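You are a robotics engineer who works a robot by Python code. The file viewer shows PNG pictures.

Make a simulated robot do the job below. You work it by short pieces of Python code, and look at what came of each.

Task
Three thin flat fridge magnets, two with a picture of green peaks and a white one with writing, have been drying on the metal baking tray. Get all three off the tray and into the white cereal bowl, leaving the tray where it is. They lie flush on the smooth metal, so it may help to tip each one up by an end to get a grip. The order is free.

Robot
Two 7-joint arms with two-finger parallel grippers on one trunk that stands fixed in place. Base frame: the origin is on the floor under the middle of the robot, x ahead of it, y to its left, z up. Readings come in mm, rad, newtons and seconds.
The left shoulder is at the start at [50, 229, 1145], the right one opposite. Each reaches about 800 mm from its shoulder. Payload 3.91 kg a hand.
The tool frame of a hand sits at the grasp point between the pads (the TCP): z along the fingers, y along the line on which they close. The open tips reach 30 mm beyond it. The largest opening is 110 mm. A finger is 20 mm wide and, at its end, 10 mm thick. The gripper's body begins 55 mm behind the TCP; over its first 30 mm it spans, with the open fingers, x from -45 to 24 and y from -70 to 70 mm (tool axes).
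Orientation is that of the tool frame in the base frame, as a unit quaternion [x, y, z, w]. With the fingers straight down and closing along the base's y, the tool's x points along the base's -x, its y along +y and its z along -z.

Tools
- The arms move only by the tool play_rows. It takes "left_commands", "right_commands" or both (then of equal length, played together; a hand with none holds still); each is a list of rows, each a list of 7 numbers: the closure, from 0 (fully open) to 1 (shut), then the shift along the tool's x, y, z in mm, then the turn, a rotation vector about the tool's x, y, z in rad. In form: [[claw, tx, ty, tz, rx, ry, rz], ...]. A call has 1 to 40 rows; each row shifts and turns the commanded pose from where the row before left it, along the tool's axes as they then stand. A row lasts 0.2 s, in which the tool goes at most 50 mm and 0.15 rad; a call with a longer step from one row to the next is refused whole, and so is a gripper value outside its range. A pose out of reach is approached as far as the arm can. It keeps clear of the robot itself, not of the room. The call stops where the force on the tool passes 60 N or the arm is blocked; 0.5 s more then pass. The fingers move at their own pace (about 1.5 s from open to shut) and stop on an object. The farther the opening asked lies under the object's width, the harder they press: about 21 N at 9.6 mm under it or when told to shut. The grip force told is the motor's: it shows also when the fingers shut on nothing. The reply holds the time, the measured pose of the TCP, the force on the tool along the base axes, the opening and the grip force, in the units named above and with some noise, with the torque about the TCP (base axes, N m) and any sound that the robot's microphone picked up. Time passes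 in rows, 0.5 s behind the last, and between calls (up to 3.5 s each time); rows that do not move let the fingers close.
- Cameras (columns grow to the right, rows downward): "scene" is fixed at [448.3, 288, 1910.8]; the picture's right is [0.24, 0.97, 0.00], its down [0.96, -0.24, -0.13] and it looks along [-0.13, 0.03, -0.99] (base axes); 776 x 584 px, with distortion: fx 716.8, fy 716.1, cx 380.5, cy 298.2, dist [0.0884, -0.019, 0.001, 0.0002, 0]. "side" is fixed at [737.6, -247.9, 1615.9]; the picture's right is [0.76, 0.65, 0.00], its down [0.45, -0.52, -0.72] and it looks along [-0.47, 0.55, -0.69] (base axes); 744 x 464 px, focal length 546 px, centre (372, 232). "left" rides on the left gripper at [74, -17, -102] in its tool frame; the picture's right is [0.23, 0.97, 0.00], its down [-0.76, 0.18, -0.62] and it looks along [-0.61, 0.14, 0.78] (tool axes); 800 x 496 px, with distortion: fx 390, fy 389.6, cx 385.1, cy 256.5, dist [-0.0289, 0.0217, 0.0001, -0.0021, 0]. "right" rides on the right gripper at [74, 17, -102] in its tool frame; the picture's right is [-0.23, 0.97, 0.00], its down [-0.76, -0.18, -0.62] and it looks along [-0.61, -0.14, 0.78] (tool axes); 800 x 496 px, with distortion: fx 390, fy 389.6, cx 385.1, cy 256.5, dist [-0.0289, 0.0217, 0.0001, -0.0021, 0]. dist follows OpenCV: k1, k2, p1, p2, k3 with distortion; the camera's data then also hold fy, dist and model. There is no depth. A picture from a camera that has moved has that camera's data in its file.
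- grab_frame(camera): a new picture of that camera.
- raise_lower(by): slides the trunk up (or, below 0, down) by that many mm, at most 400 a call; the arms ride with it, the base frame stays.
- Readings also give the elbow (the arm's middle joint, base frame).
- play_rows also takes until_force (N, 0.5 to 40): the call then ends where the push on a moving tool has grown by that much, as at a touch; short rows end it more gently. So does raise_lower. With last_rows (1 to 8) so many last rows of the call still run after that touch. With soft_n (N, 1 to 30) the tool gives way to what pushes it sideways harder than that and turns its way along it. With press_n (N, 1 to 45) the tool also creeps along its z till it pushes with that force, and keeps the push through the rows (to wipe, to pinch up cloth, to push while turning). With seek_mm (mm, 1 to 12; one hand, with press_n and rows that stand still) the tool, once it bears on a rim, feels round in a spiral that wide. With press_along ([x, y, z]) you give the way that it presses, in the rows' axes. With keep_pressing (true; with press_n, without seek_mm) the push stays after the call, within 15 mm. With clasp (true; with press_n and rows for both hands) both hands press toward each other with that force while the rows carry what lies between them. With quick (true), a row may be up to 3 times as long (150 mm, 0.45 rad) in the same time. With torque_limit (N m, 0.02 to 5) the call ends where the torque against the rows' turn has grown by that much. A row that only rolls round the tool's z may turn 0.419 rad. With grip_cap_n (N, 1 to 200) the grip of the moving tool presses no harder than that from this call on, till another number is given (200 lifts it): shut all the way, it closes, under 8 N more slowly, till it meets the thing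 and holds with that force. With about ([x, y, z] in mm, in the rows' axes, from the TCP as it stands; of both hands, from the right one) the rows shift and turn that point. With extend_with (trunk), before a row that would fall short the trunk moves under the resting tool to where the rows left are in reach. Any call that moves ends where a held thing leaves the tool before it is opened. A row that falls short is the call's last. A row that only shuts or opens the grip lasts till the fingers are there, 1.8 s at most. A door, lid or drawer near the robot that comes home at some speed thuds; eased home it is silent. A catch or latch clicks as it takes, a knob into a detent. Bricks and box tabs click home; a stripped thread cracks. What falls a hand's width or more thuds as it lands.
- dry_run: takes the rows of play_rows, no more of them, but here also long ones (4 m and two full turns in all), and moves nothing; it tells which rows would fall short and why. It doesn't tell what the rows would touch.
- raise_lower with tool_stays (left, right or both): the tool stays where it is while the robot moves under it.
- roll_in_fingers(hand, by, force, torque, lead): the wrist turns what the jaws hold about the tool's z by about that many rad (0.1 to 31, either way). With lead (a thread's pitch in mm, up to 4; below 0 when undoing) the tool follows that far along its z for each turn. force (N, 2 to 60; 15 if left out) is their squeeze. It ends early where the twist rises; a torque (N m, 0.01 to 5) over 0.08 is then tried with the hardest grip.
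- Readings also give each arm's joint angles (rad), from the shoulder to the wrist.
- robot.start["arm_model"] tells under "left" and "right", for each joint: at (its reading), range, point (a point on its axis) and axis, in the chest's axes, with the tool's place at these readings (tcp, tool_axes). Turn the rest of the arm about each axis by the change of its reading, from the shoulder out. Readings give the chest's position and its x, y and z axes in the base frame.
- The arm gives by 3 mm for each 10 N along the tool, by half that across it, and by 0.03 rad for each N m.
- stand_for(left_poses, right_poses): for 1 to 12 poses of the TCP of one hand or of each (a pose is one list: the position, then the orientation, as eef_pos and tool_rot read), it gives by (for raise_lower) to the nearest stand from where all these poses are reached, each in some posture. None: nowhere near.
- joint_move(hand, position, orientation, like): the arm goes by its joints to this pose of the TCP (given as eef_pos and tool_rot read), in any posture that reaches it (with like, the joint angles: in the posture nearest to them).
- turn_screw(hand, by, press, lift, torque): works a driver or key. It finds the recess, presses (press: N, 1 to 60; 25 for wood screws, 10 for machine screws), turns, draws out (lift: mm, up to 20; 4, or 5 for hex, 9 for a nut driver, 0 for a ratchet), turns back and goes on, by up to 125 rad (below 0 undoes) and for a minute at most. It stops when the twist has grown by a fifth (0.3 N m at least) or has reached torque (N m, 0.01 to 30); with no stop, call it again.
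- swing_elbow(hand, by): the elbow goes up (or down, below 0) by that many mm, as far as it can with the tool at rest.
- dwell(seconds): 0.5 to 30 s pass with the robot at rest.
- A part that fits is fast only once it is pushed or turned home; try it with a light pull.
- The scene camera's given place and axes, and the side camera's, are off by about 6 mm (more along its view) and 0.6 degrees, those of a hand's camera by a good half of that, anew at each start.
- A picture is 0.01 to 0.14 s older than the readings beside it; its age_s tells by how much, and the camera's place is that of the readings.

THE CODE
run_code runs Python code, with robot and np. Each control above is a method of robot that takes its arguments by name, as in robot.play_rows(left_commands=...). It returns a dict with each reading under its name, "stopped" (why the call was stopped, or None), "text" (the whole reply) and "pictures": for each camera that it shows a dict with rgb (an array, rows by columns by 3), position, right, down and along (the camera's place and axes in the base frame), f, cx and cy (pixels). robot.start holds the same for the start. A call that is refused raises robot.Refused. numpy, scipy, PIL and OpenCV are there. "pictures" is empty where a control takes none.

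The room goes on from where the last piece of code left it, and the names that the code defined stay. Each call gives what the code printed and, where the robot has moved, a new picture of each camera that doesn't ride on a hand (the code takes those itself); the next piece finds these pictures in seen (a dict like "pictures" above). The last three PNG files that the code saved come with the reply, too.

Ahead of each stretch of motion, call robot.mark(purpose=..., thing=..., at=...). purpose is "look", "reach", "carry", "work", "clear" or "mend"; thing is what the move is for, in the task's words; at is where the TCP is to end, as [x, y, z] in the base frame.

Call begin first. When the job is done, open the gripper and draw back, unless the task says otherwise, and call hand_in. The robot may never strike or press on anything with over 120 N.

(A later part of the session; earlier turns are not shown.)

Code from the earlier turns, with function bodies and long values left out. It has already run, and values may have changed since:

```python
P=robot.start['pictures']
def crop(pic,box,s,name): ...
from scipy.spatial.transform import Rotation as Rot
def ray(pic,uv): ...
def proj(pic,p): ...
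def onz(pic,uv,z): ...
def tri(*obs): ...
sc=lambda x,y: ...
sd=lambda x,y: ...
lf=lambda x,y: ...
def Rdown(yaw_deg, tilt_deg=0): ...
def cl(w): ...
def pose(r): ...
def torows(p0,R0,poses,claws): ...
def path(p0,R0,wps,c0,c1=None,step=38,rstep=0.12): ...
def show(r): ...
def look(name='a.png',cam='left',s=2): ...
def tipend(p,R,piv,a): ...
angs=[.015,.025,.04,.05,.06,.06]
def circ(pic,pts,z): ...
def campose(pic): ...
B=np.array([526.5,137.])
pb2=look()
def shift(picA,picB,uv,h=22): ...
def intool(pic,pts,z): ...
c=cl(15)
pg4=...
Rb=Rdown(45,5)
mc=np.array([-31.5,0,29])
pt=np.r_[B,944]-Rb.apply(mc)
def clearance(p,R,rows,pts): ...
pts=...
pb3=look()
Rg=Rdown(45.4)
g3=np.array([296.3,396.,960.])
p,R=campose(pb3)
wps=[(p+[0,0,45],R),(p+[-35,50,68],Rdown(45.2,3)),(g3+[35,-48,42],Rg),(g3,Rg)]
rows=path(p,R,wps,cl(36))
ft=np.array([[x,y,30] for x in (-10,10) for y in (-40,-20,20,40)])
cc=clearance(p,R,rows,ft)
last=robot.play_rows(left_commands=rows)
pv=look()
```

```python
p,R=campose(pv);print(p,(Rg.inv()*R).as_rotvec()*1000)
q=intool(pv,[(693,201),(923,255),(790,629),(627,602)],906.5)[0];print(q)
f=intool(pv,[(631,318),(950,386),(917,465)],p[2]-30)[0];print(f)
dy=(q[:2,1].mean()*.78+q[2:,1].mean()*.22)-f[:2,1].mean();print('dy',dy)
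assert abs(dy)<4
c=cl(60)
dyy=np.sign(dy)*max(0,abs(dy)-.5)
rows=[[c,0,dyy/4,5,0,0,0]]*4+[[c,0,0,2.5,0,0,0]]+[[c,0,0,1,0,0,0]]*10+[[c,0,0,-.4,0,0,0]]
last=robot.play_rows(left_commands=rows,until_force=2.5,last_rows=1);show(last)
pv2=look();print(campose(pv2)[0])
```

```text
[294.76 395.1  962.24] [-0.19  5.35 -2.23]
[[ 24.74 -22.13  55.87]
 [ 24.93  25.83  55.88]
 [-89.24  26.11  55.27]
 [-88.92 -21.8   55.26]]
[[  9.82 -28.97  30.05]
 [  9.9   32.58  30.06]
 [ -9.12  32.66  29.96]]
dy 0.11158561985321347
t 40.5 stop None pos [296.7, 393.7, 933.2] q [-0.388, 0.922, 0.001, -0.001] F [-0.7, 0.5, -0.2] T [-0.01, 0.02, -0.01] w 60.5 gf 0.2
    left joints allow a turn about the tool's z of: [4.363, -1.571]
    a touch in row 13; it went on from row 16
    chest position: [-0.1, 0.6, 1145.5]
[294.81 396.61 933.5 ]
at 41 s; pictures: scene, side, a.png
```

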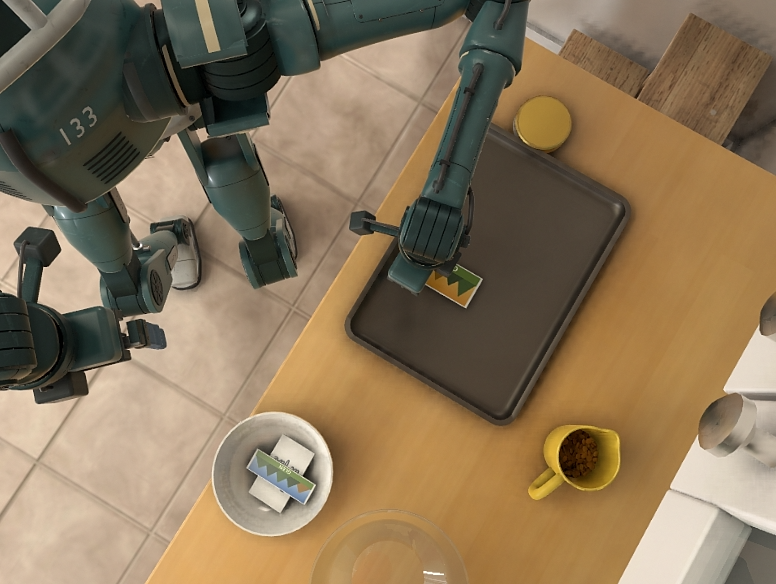

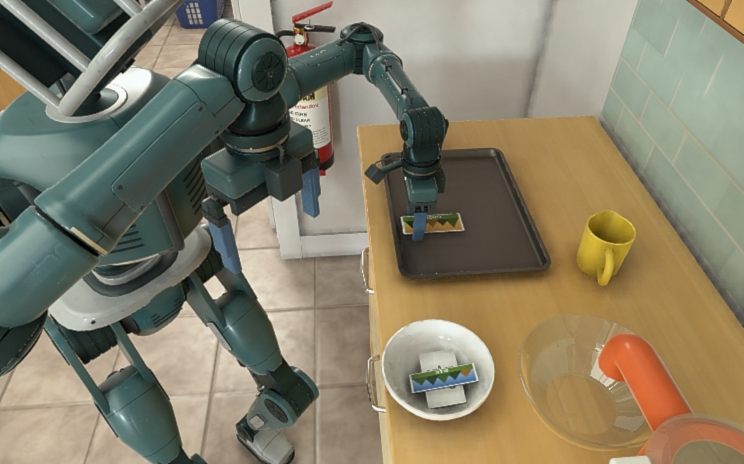

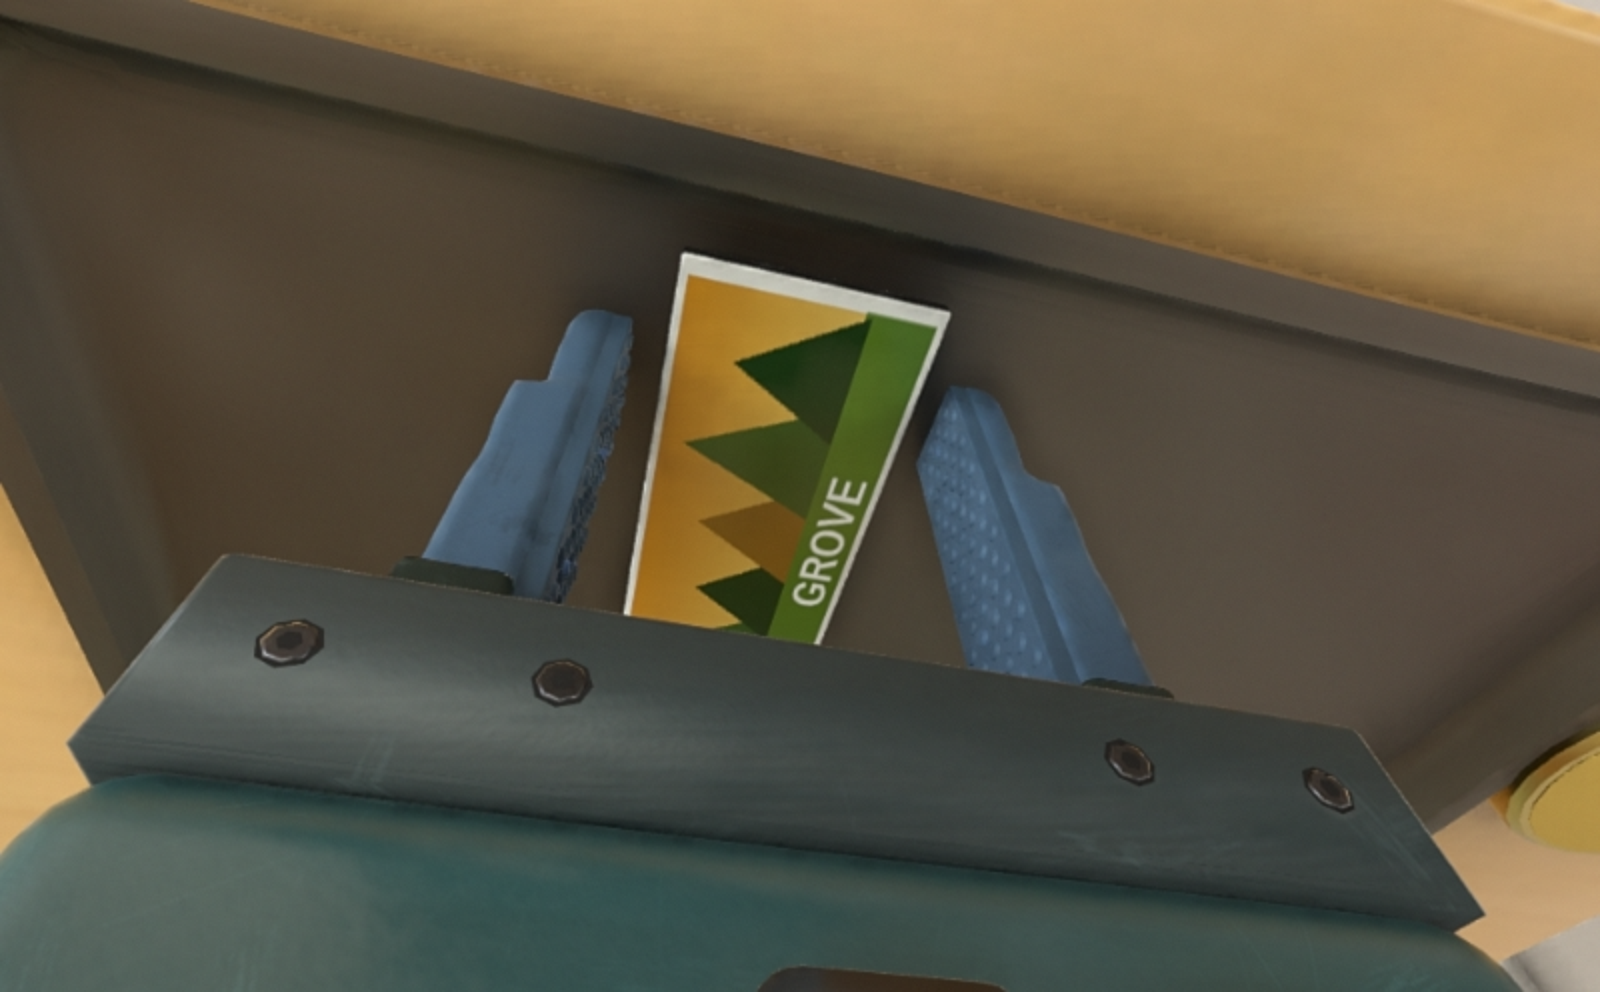

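```python
c=cl(35)
last=robot.play_rows(left_commands=[[c,0,0,0,0,0,0]]);show(last)
pv3=look('b.png')
if 44<last['left_grip_width']<51:
    p,R=pose(last);piv=np.array([-90,0,30.])
    an=[.015,.025,.04,.05,.05,.05]
    robot.mark(purpose='work',thing='large magnet with green peaks',at=[float(x) for x in tipend(p,R,piv,sum(an))])
    last=robot.play_rows(left_commands=[[c,0,0,-.15,0,a,0] for a in an],about=list(piv));show(last)
    pv4=look()
```

```text
t 41.3 stop None pos [296.9, 394.0, 934.4] q [-0.388, 0.922, 0.001, -0.001] F [1.2, 0.1, -0.2] T [0.0, 0.01, 0.0] w 48.1 gf 20.6
    left joints allow a turn about the tool's z of: [4.363, -1.571]
    chest position: [-0.1, 0.6, 1145.5]
t 42.9 stop None pos [302.2, 401.2, 954.6] q [-0.384, 0.916, -0.043, -0.106] F [1.0, -0.4, -0.6] T [-0.02, -0.01, 0.01] w 48.1 gf 21.1
    left joints allow a turn about the tool's z of: [4.189, -1.745]
    chest position: [-0.2, 0.7, 1145.5]
at 43 s; pictures: scene, side, b.png, a.png
```

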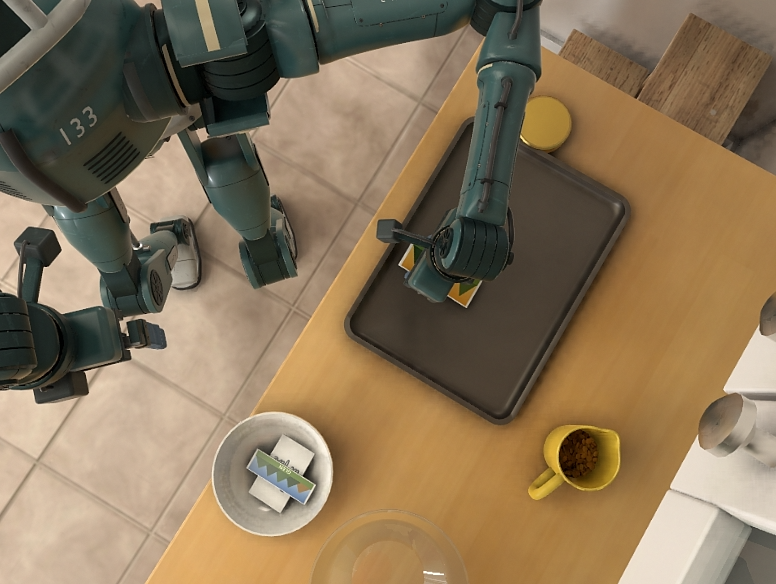

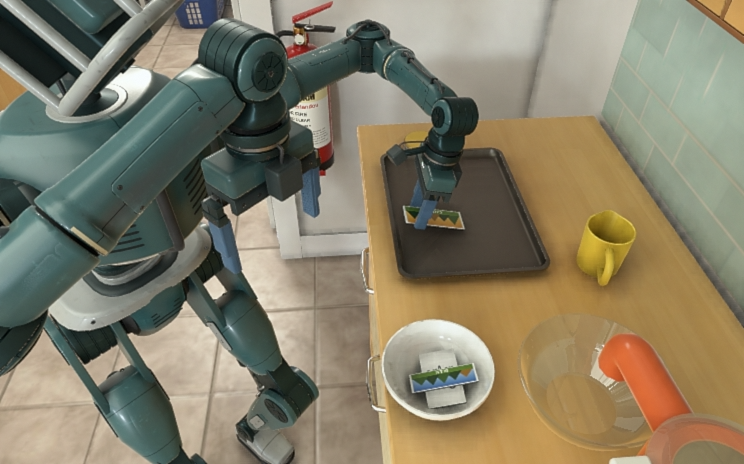

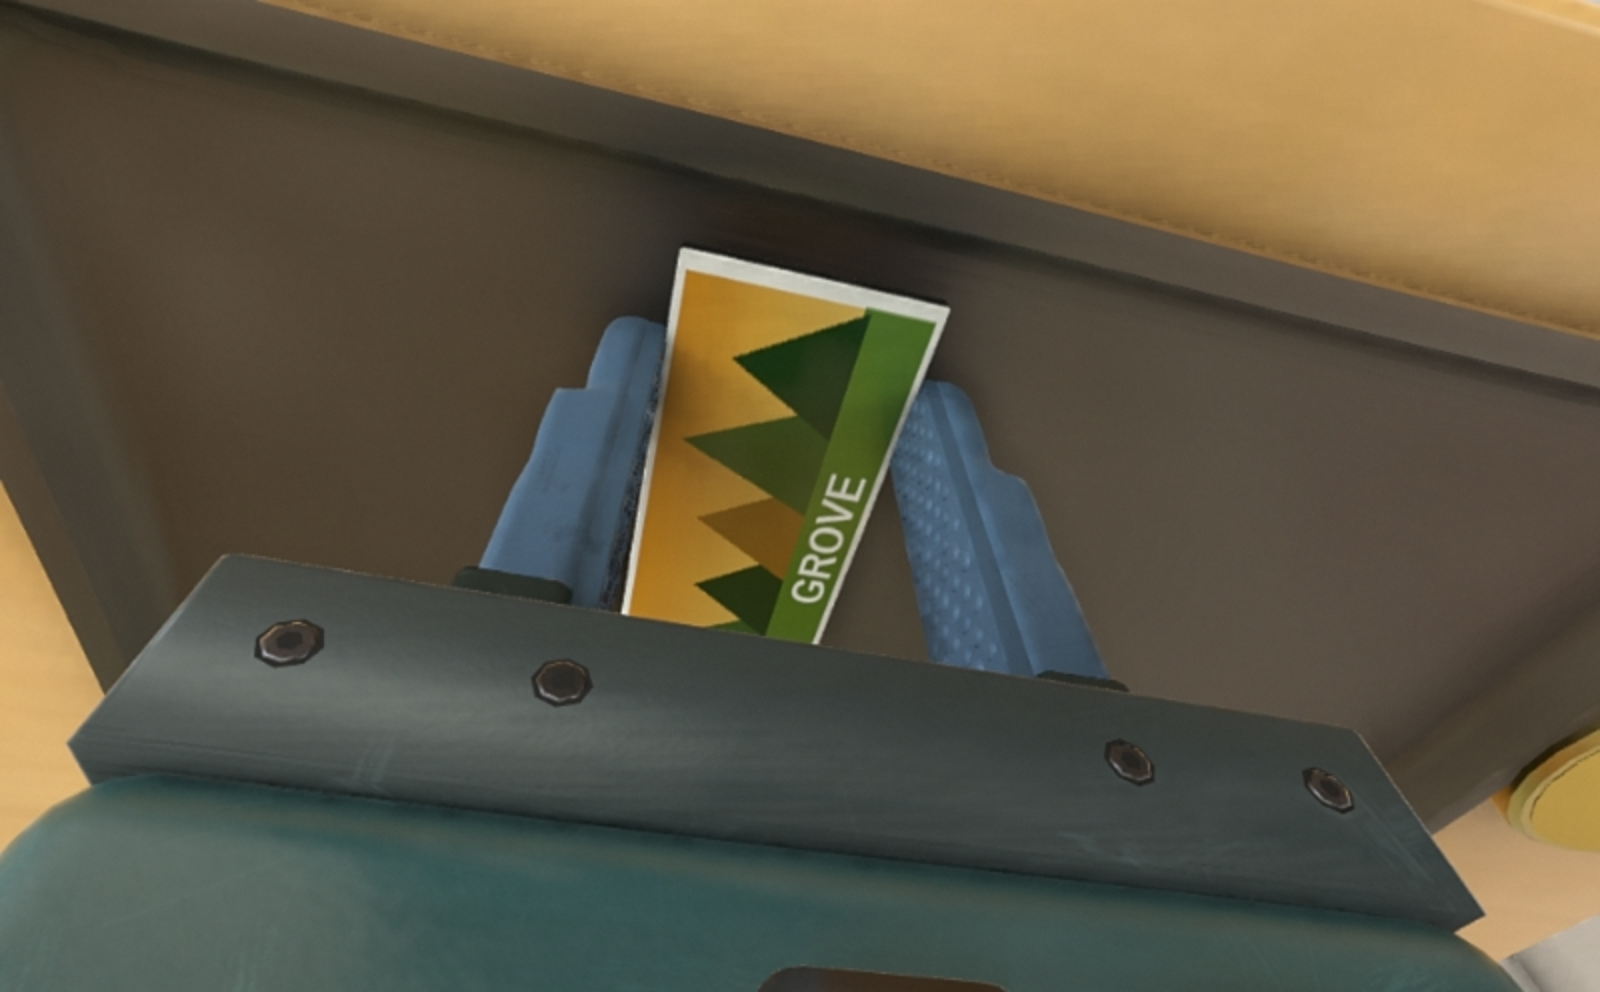

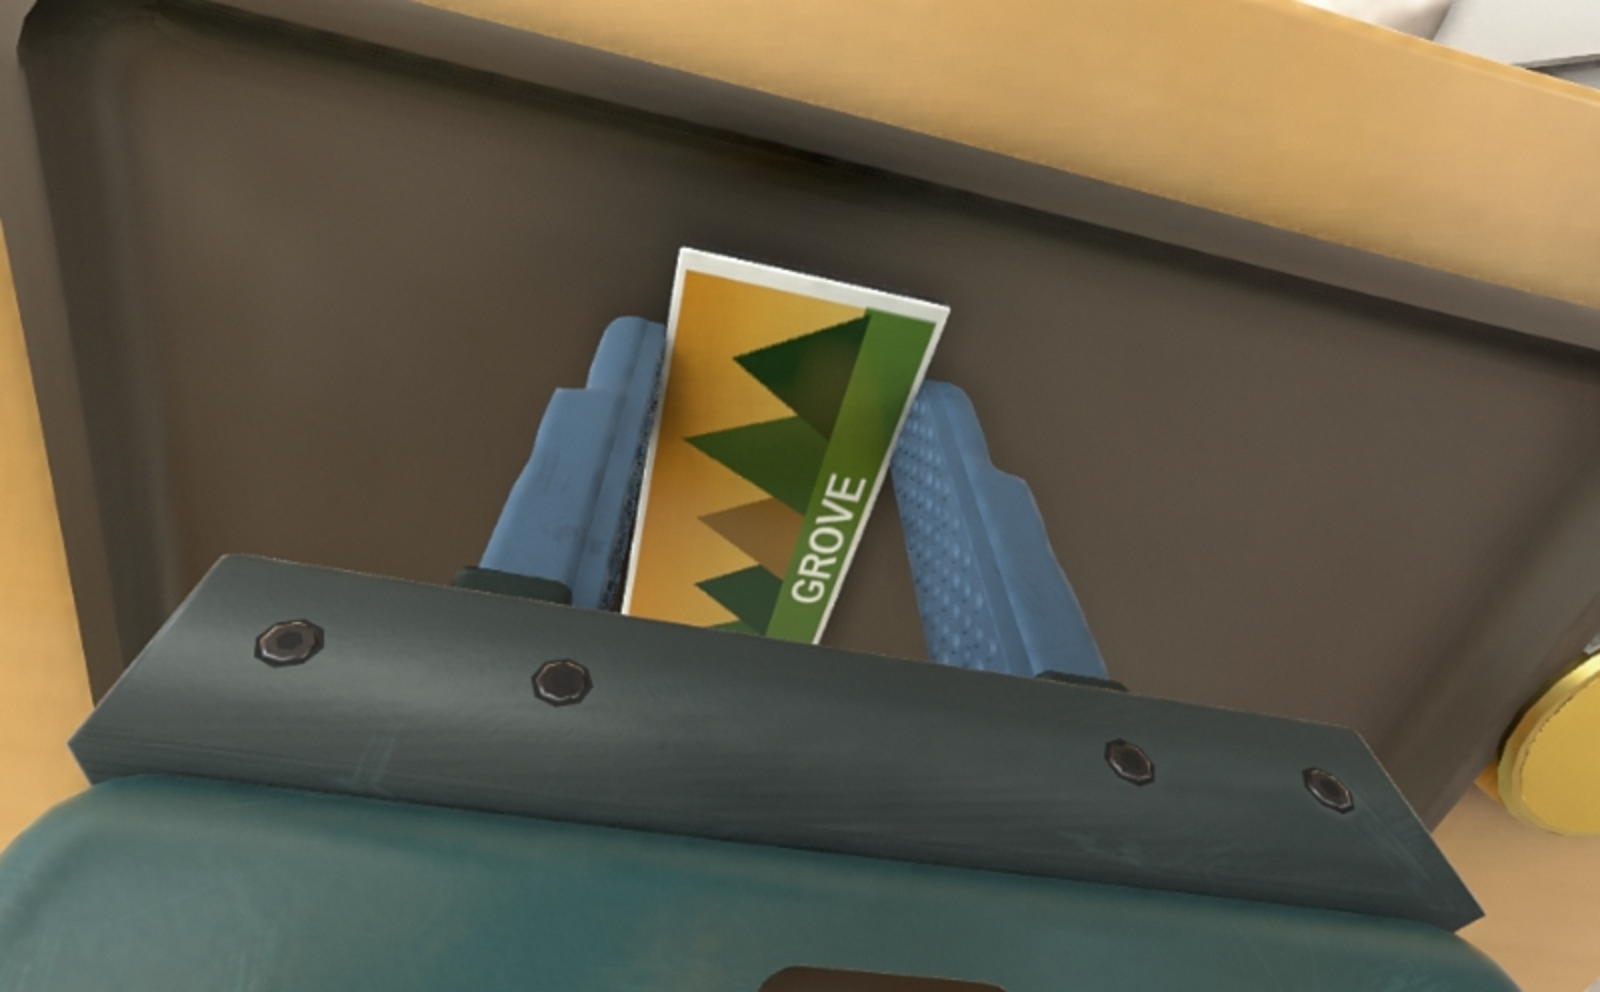

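```python
r2=[lf(*x) for x in [(314,520),(345,375),(430,264),(570,178),(745,142),(920,178),(1060,272),(1140,395),(1160,510),(1140,620)]]
r3=[lf(*x) for x in [(324,500),(365,370),(450,265),(590,185),(770,154),(950,198),(1080,290),(1160,415),(1177,520),(1150,630)]]
for z in (954,957,960): print(z,circ(pb2,r2,z),circ(pb3,r3,z))
cs=[circ(pp,rr,957)[:2]-campose(pp)[1].apply([.6,1.8,0])[:2] for pp,rr in ((pb2,r2),(pb3,r3))];print(cs)
Bn=np.mean(cs,0);assert np.linalg.norm(Bn-B)<6;B=Bn
p,R=campose(pv4)
Rb=Rdown(45,2);mc=np.array([-33,0,29])
pt=np.r_[B,953]-Rb.apply(mc);print(pt)
wps=[(p+[3,-5,28],R),(p+[42,-58,68],Rdown(45,10)),(np.r_[pt[:2]+[-35,48],1030],Rb),(np.r_[pt[:2],1012],Rb),(pt,Rb)]
rows=path(p,R,wps,c,step=32);print(len(rows),robot.dry_run(left_commands=rows)['text'])
pts=np.array([[x,y,30] for x in np.linspace(-90,24,12) for y in (-24,0,24)]+[[10,35,30],[10,-35,30],[-10,35,30],[-10,-35,30]])
cc=clearance(p,R,rows,pts);print(cc)
assert cc.min()>12
robot.mark(purpose='carry',thing='large magnet with green peaks',at=[float(pt[0]),float(pt[1]),970.])
last=robot.play_rows(left_commands=rows);show(last)
if last['stopped'] is None:
    d=Rb.inv().apply([0,0,-1.5])
    last=robot.play_rows(left_commands=[[c,*d,0,0,0]]*13,until_force=2);show(last)
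pb4=look()
```

```text
954 [532.41 136.33  81.93] [526.71 143.04  80.43]
957 [530.67 137.3   80.03] [525.37 140.87  78.37]
960 [528.94 138.28  78.14] [524.02 138.71  76.32]
[array([529.83, 135.61]), array([527.06, 140.02])]
[505.84 115.21 983.13]
16 every row is in reach
[235.93 230.15 211.61 184.15 157.44 130.42 103.09  76.69  54.01  42.2   39.38  39.98  34.61  27.05  16.05  15.45]
t 46.4 stop None pos [508.7, 113.8, 983.1] q [-0.383, 0.923, -0.007, -0.016] F [0.3, -0.8, -0.5] T [0.0, -0.02, 0.02] w 48.1 gf 20.8
    left joints allow a turn about the tool's z of: [4.712, -1.571]
    chest position: [0.0, 0.7, 1145.3]
t 49.0 stop stopped in row 11 (left hand): the force on the tool changed by as much as was asked; the commanded pose now lies on the row's line, as far along as the tool got pos [507.1, 115.0, 969.9] q [-0.383, 0.924, -0.007, -0.017] F [-0.5, 0.4, -0.6] T [-0.05, 0.04, 0.02] w 48.1 gf 20.7
    left joints allow a turn about the tool's z of: [4.712, -1.571]
    chest position: [-0.2, 0.6, 1145.3]
    stopped in row 11 (left hand): the force on the tool changed by as much as was asked; the commanded pose now lies on the row's line, as far along as the tool got
at 49 s; pictures: scene, side, a.png
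```

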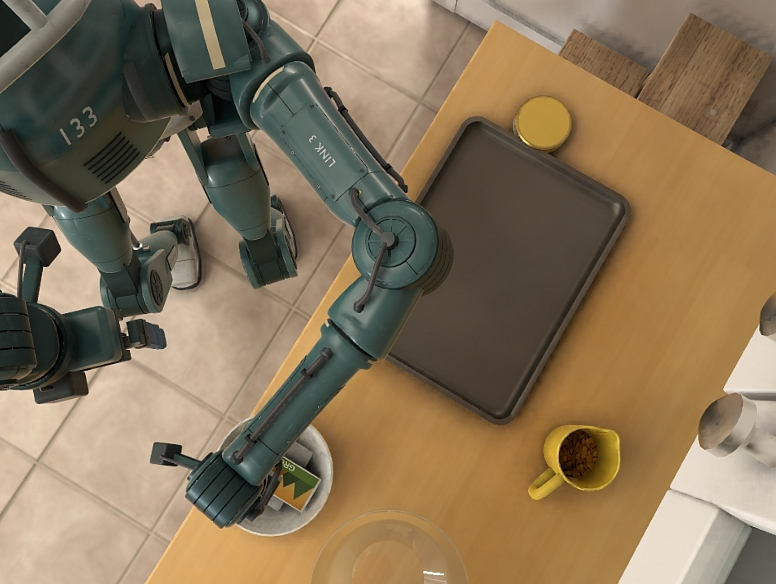

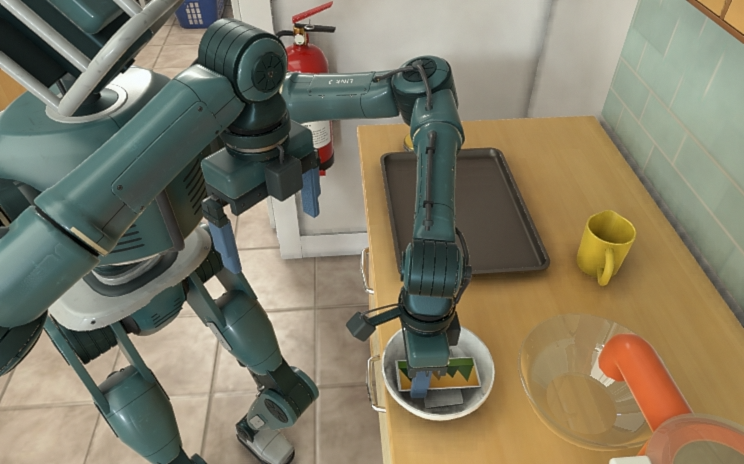

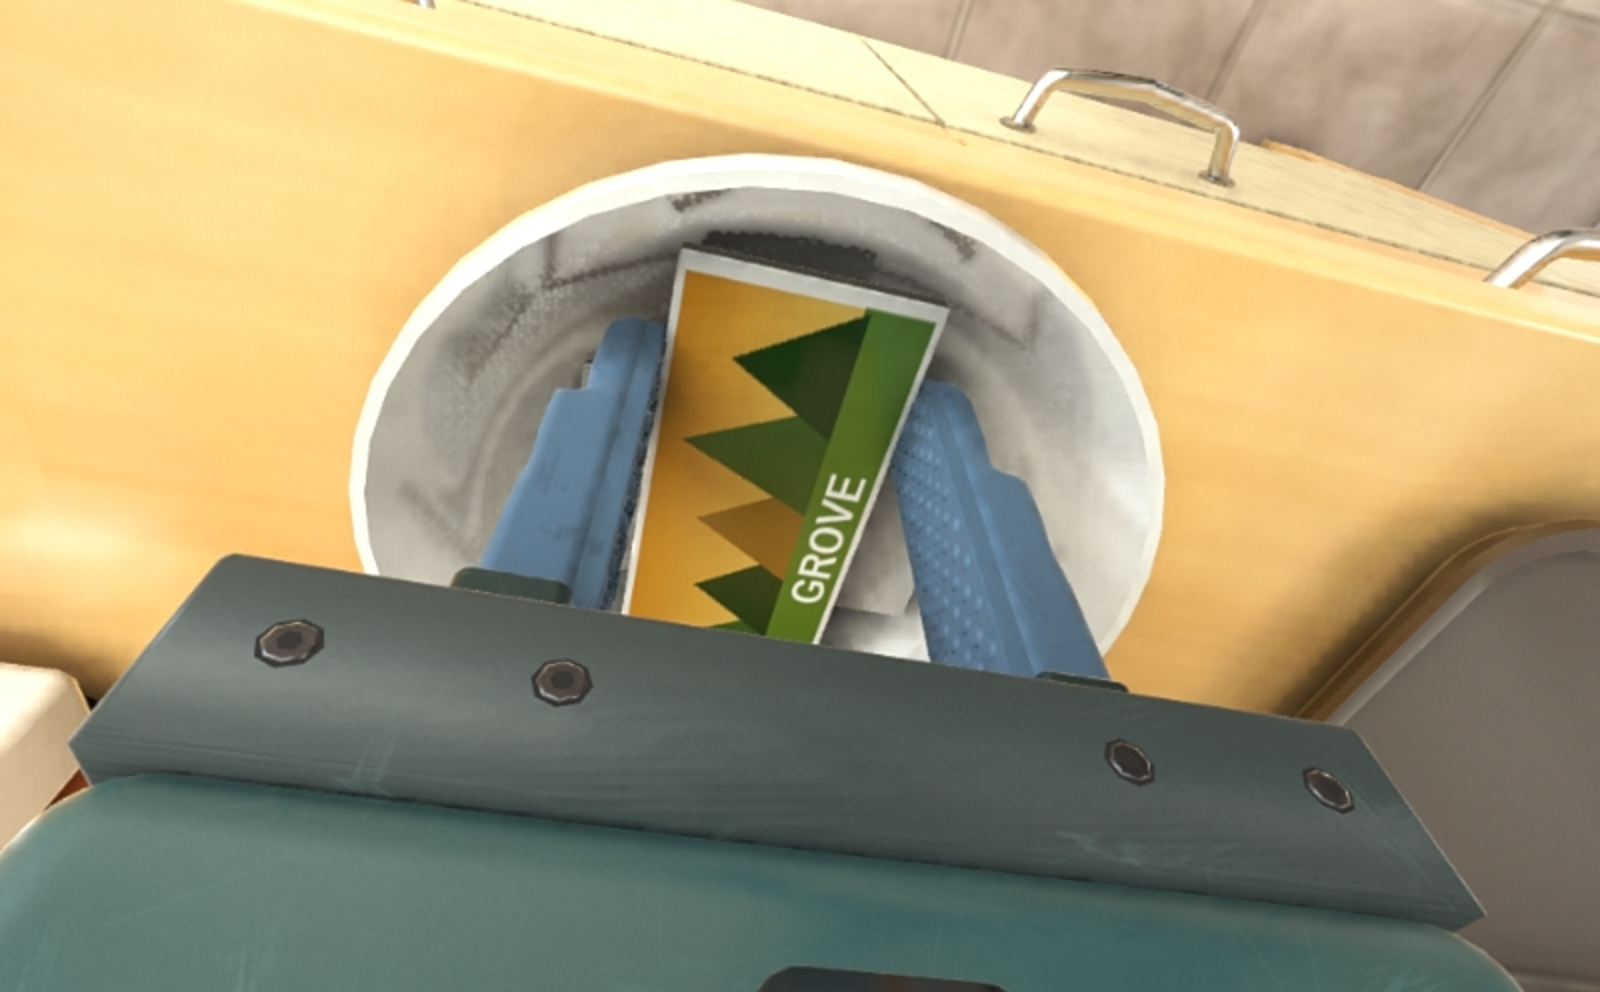

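```python
p,R=campose(pb4)
end=np.array([380,290,1130.])
rows=path(p,R,[(p+[0,0,55],R),(end,R)],cl(55),step=32)
pp,RR=p.copy(),R;zs=[]
for r_ in rows:
    if pp[2]>1010: r_[0]=0.
    pp=pp+RR.apply(r_[1:4]);zs.append(round(pp[2]))
print(zs,[round(r_[0],2) for r_ in rows],robot.dry_run(left_commands=rows)['text'])
robot.mark(purpose='clear',thing='large magnet with green peaks',at=[float(x) for x in end])
last=robot.play_rows(left_commands=[[cl(55),0,0,0,0,0,0]]);show(last)
last=robot.play_rows(left_commands=rows);show(last)
s1=robot.grab_frame(camera='scene')['pictures']['scene'];s2=robot.grab_frame(camera='side')['pictures']['side'];s3=robot.grab_frame(camera='right')['pictures']['right']
crop(s1,(200,400,345,545),7,'a.png');crop(s2,(365,305,510,435),7,'b.png');crop(s3,(435,125,605,285),6,'c.png')
for uv in [(620,208),(503,412),(548,125),(578,458)]: print(uv,shift(P['scene'],s1,uv))
```

```text
[982, 1004, 1029, 1048, 1066, 1084, 1099, 1112, 1121, 1128, 1130, 1130] [0.5, 0.5, 0.5, 0.0, 0.0, 0.0, 0.0, 0.0, 0.0, 0.0, 0.0, 0.0] every row is in reach
t 49.6 stop None pos [508.6, 114.4, 970.8] q [-0.383, 0.924, -0.007, -0.017] F [0.2, 0.4, 0.0] T [0.02, 0.03, 0.0] w 55.0 gf 0.0
    left joints allow a turn about the tool's z of: [4.712, -1.571]
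    chest position: [-0.1, 0.6, 1145.3]
t 52.5 stop None pos [382.7, 286.4, 1130.4] q [-0.383, 0.924, -0.008, -0.015] F [-0.3, 0.1, -0.8] T [-0.05, -0.03, 0.01] w 110.1 gf 0.1
    left joints allow a turn about the tool's z of: [4.712, -1.396]
    chest position: [0.5, 0.3, 1145.0]
(620, 208) (array([-6.37, -4.35,  0.  ]), 0.9922776818275452)
(503, 412) (array([-4.89, -2.92,  0.  ]), 0.9820892810821533)
(548, 125) (array([ 3.36, -7.95,  0.  ]), 0.5069944262504578)
(578, 458) (array([0., 0., 0.]), 0.9982903599739075)
at 52 s; pictures: scene, side, a.png, b.png, c.png
```

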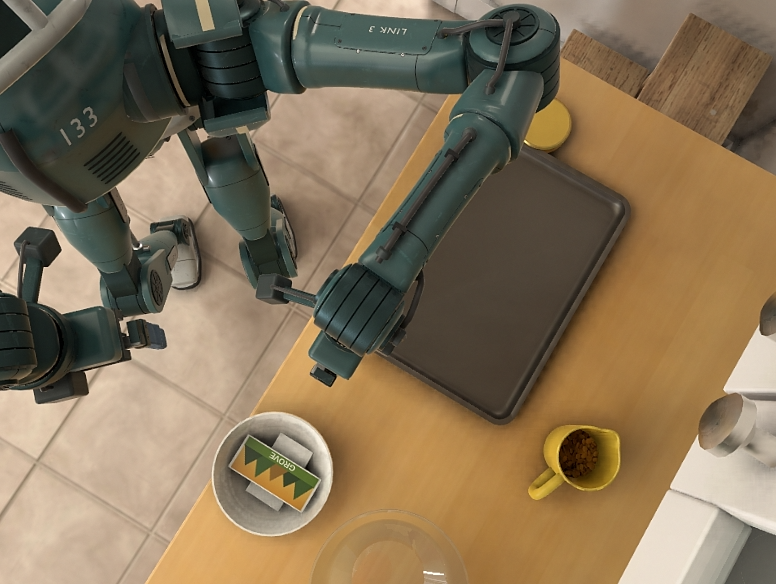

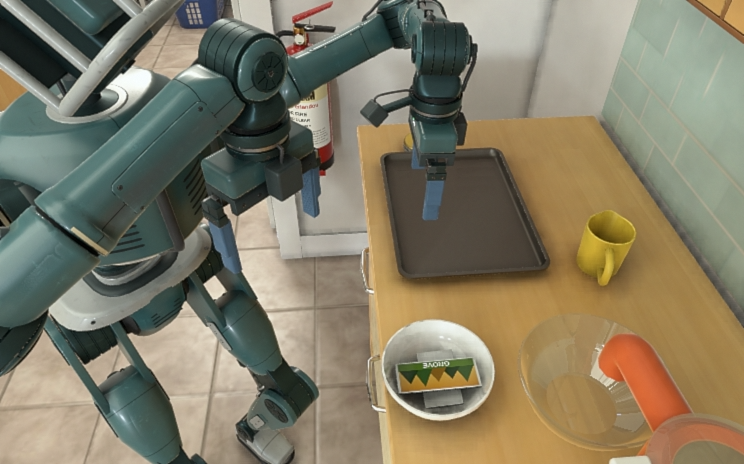

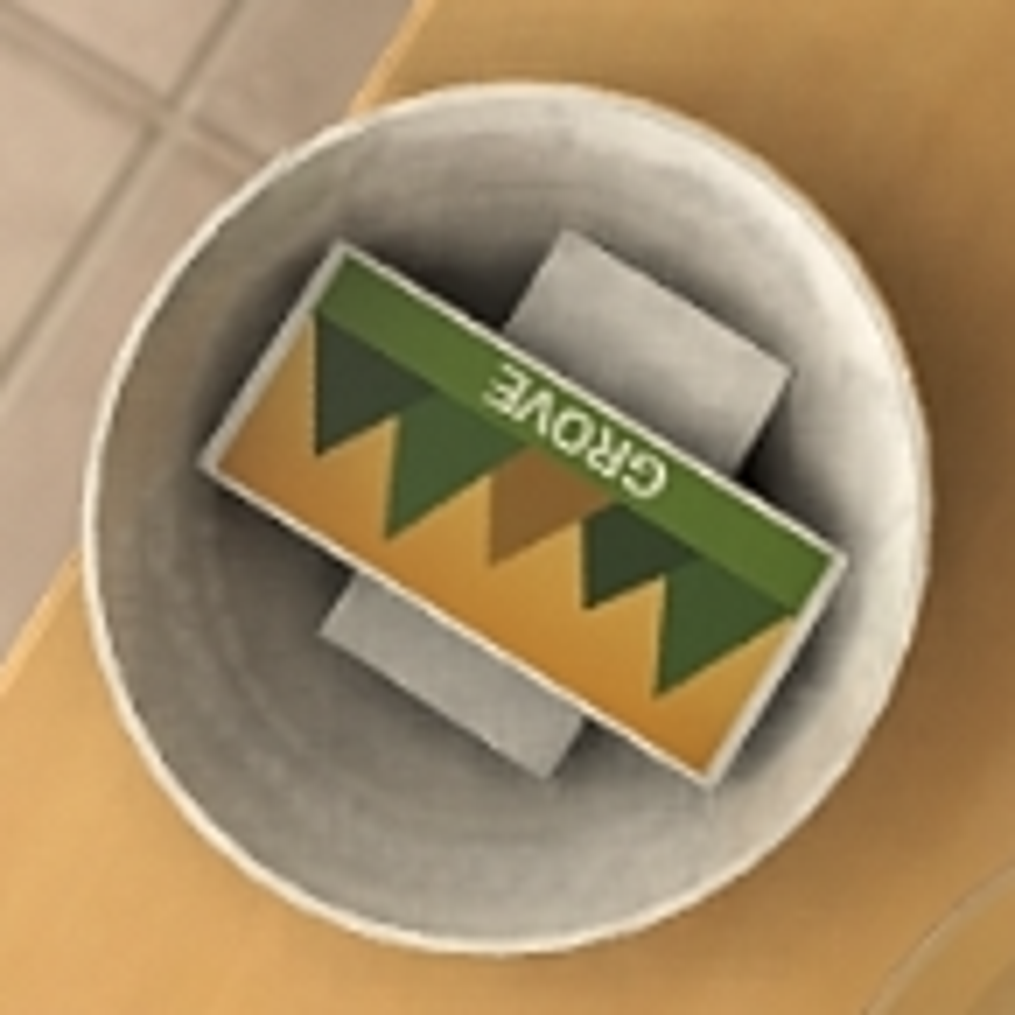

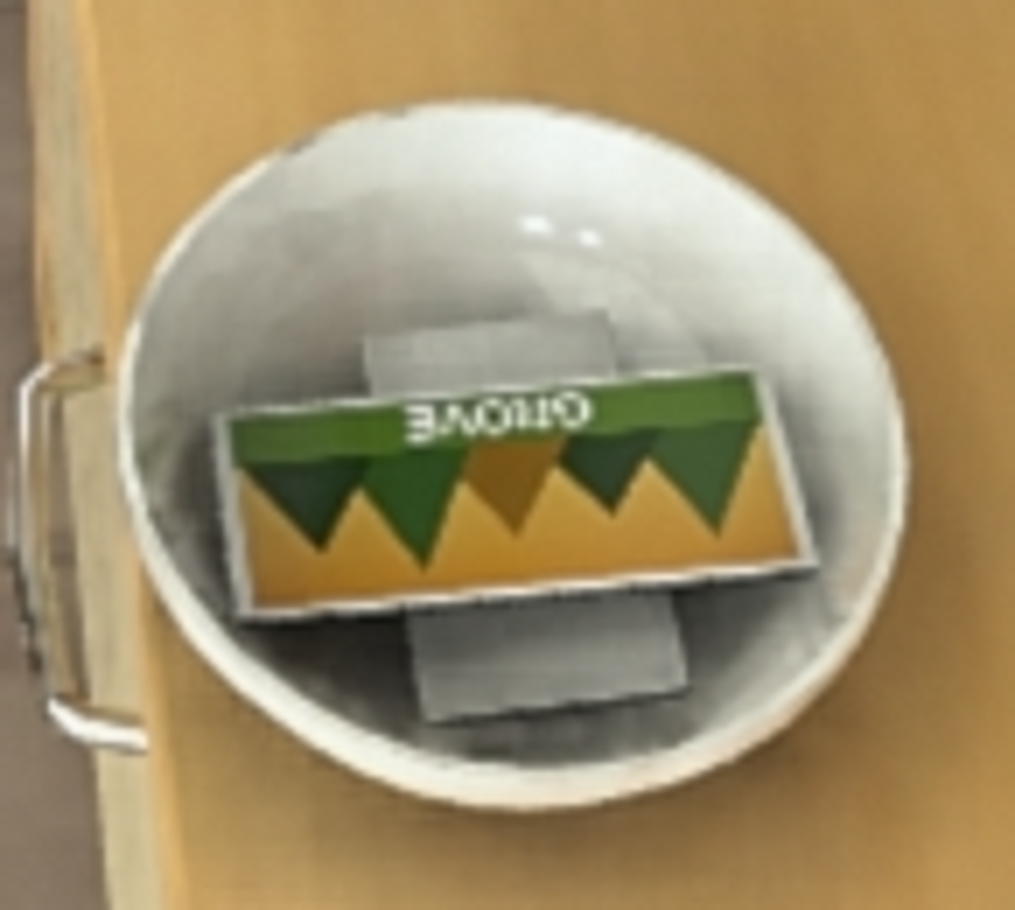

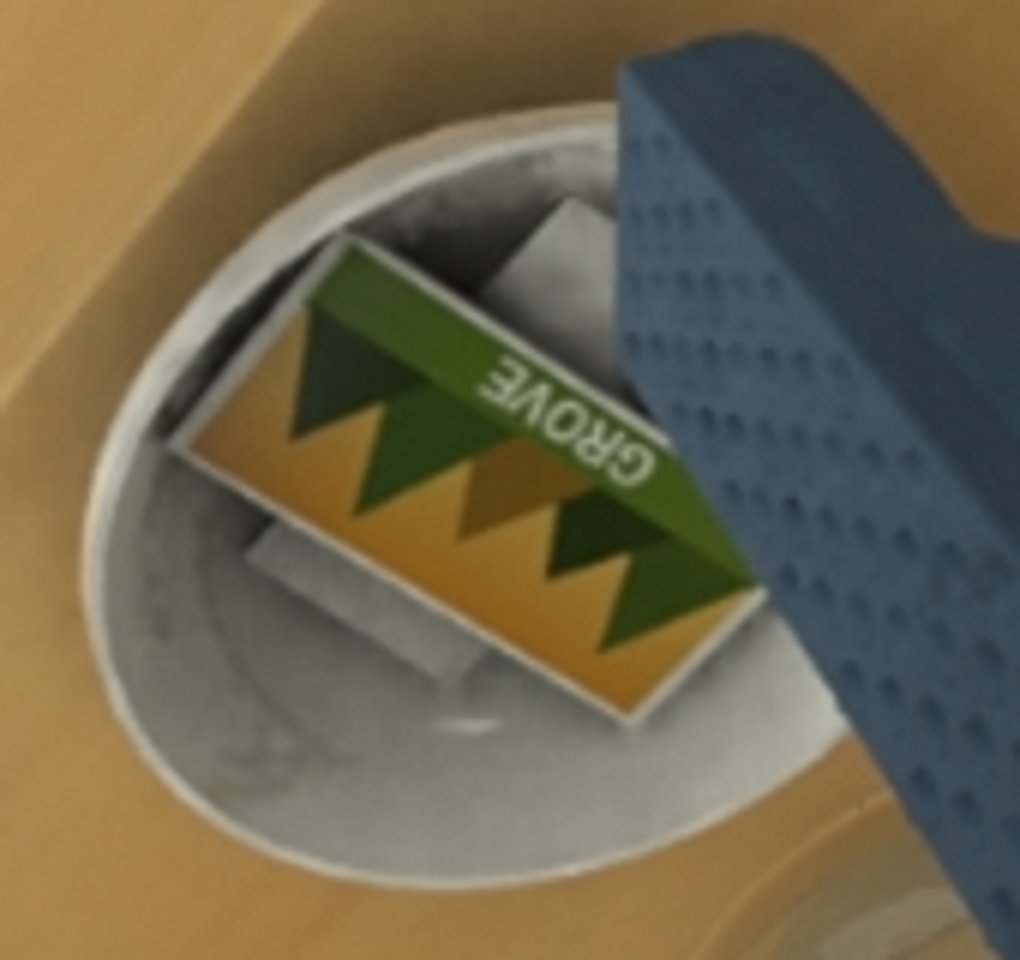

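Request:
hand_in()

```text
Handed in.
```

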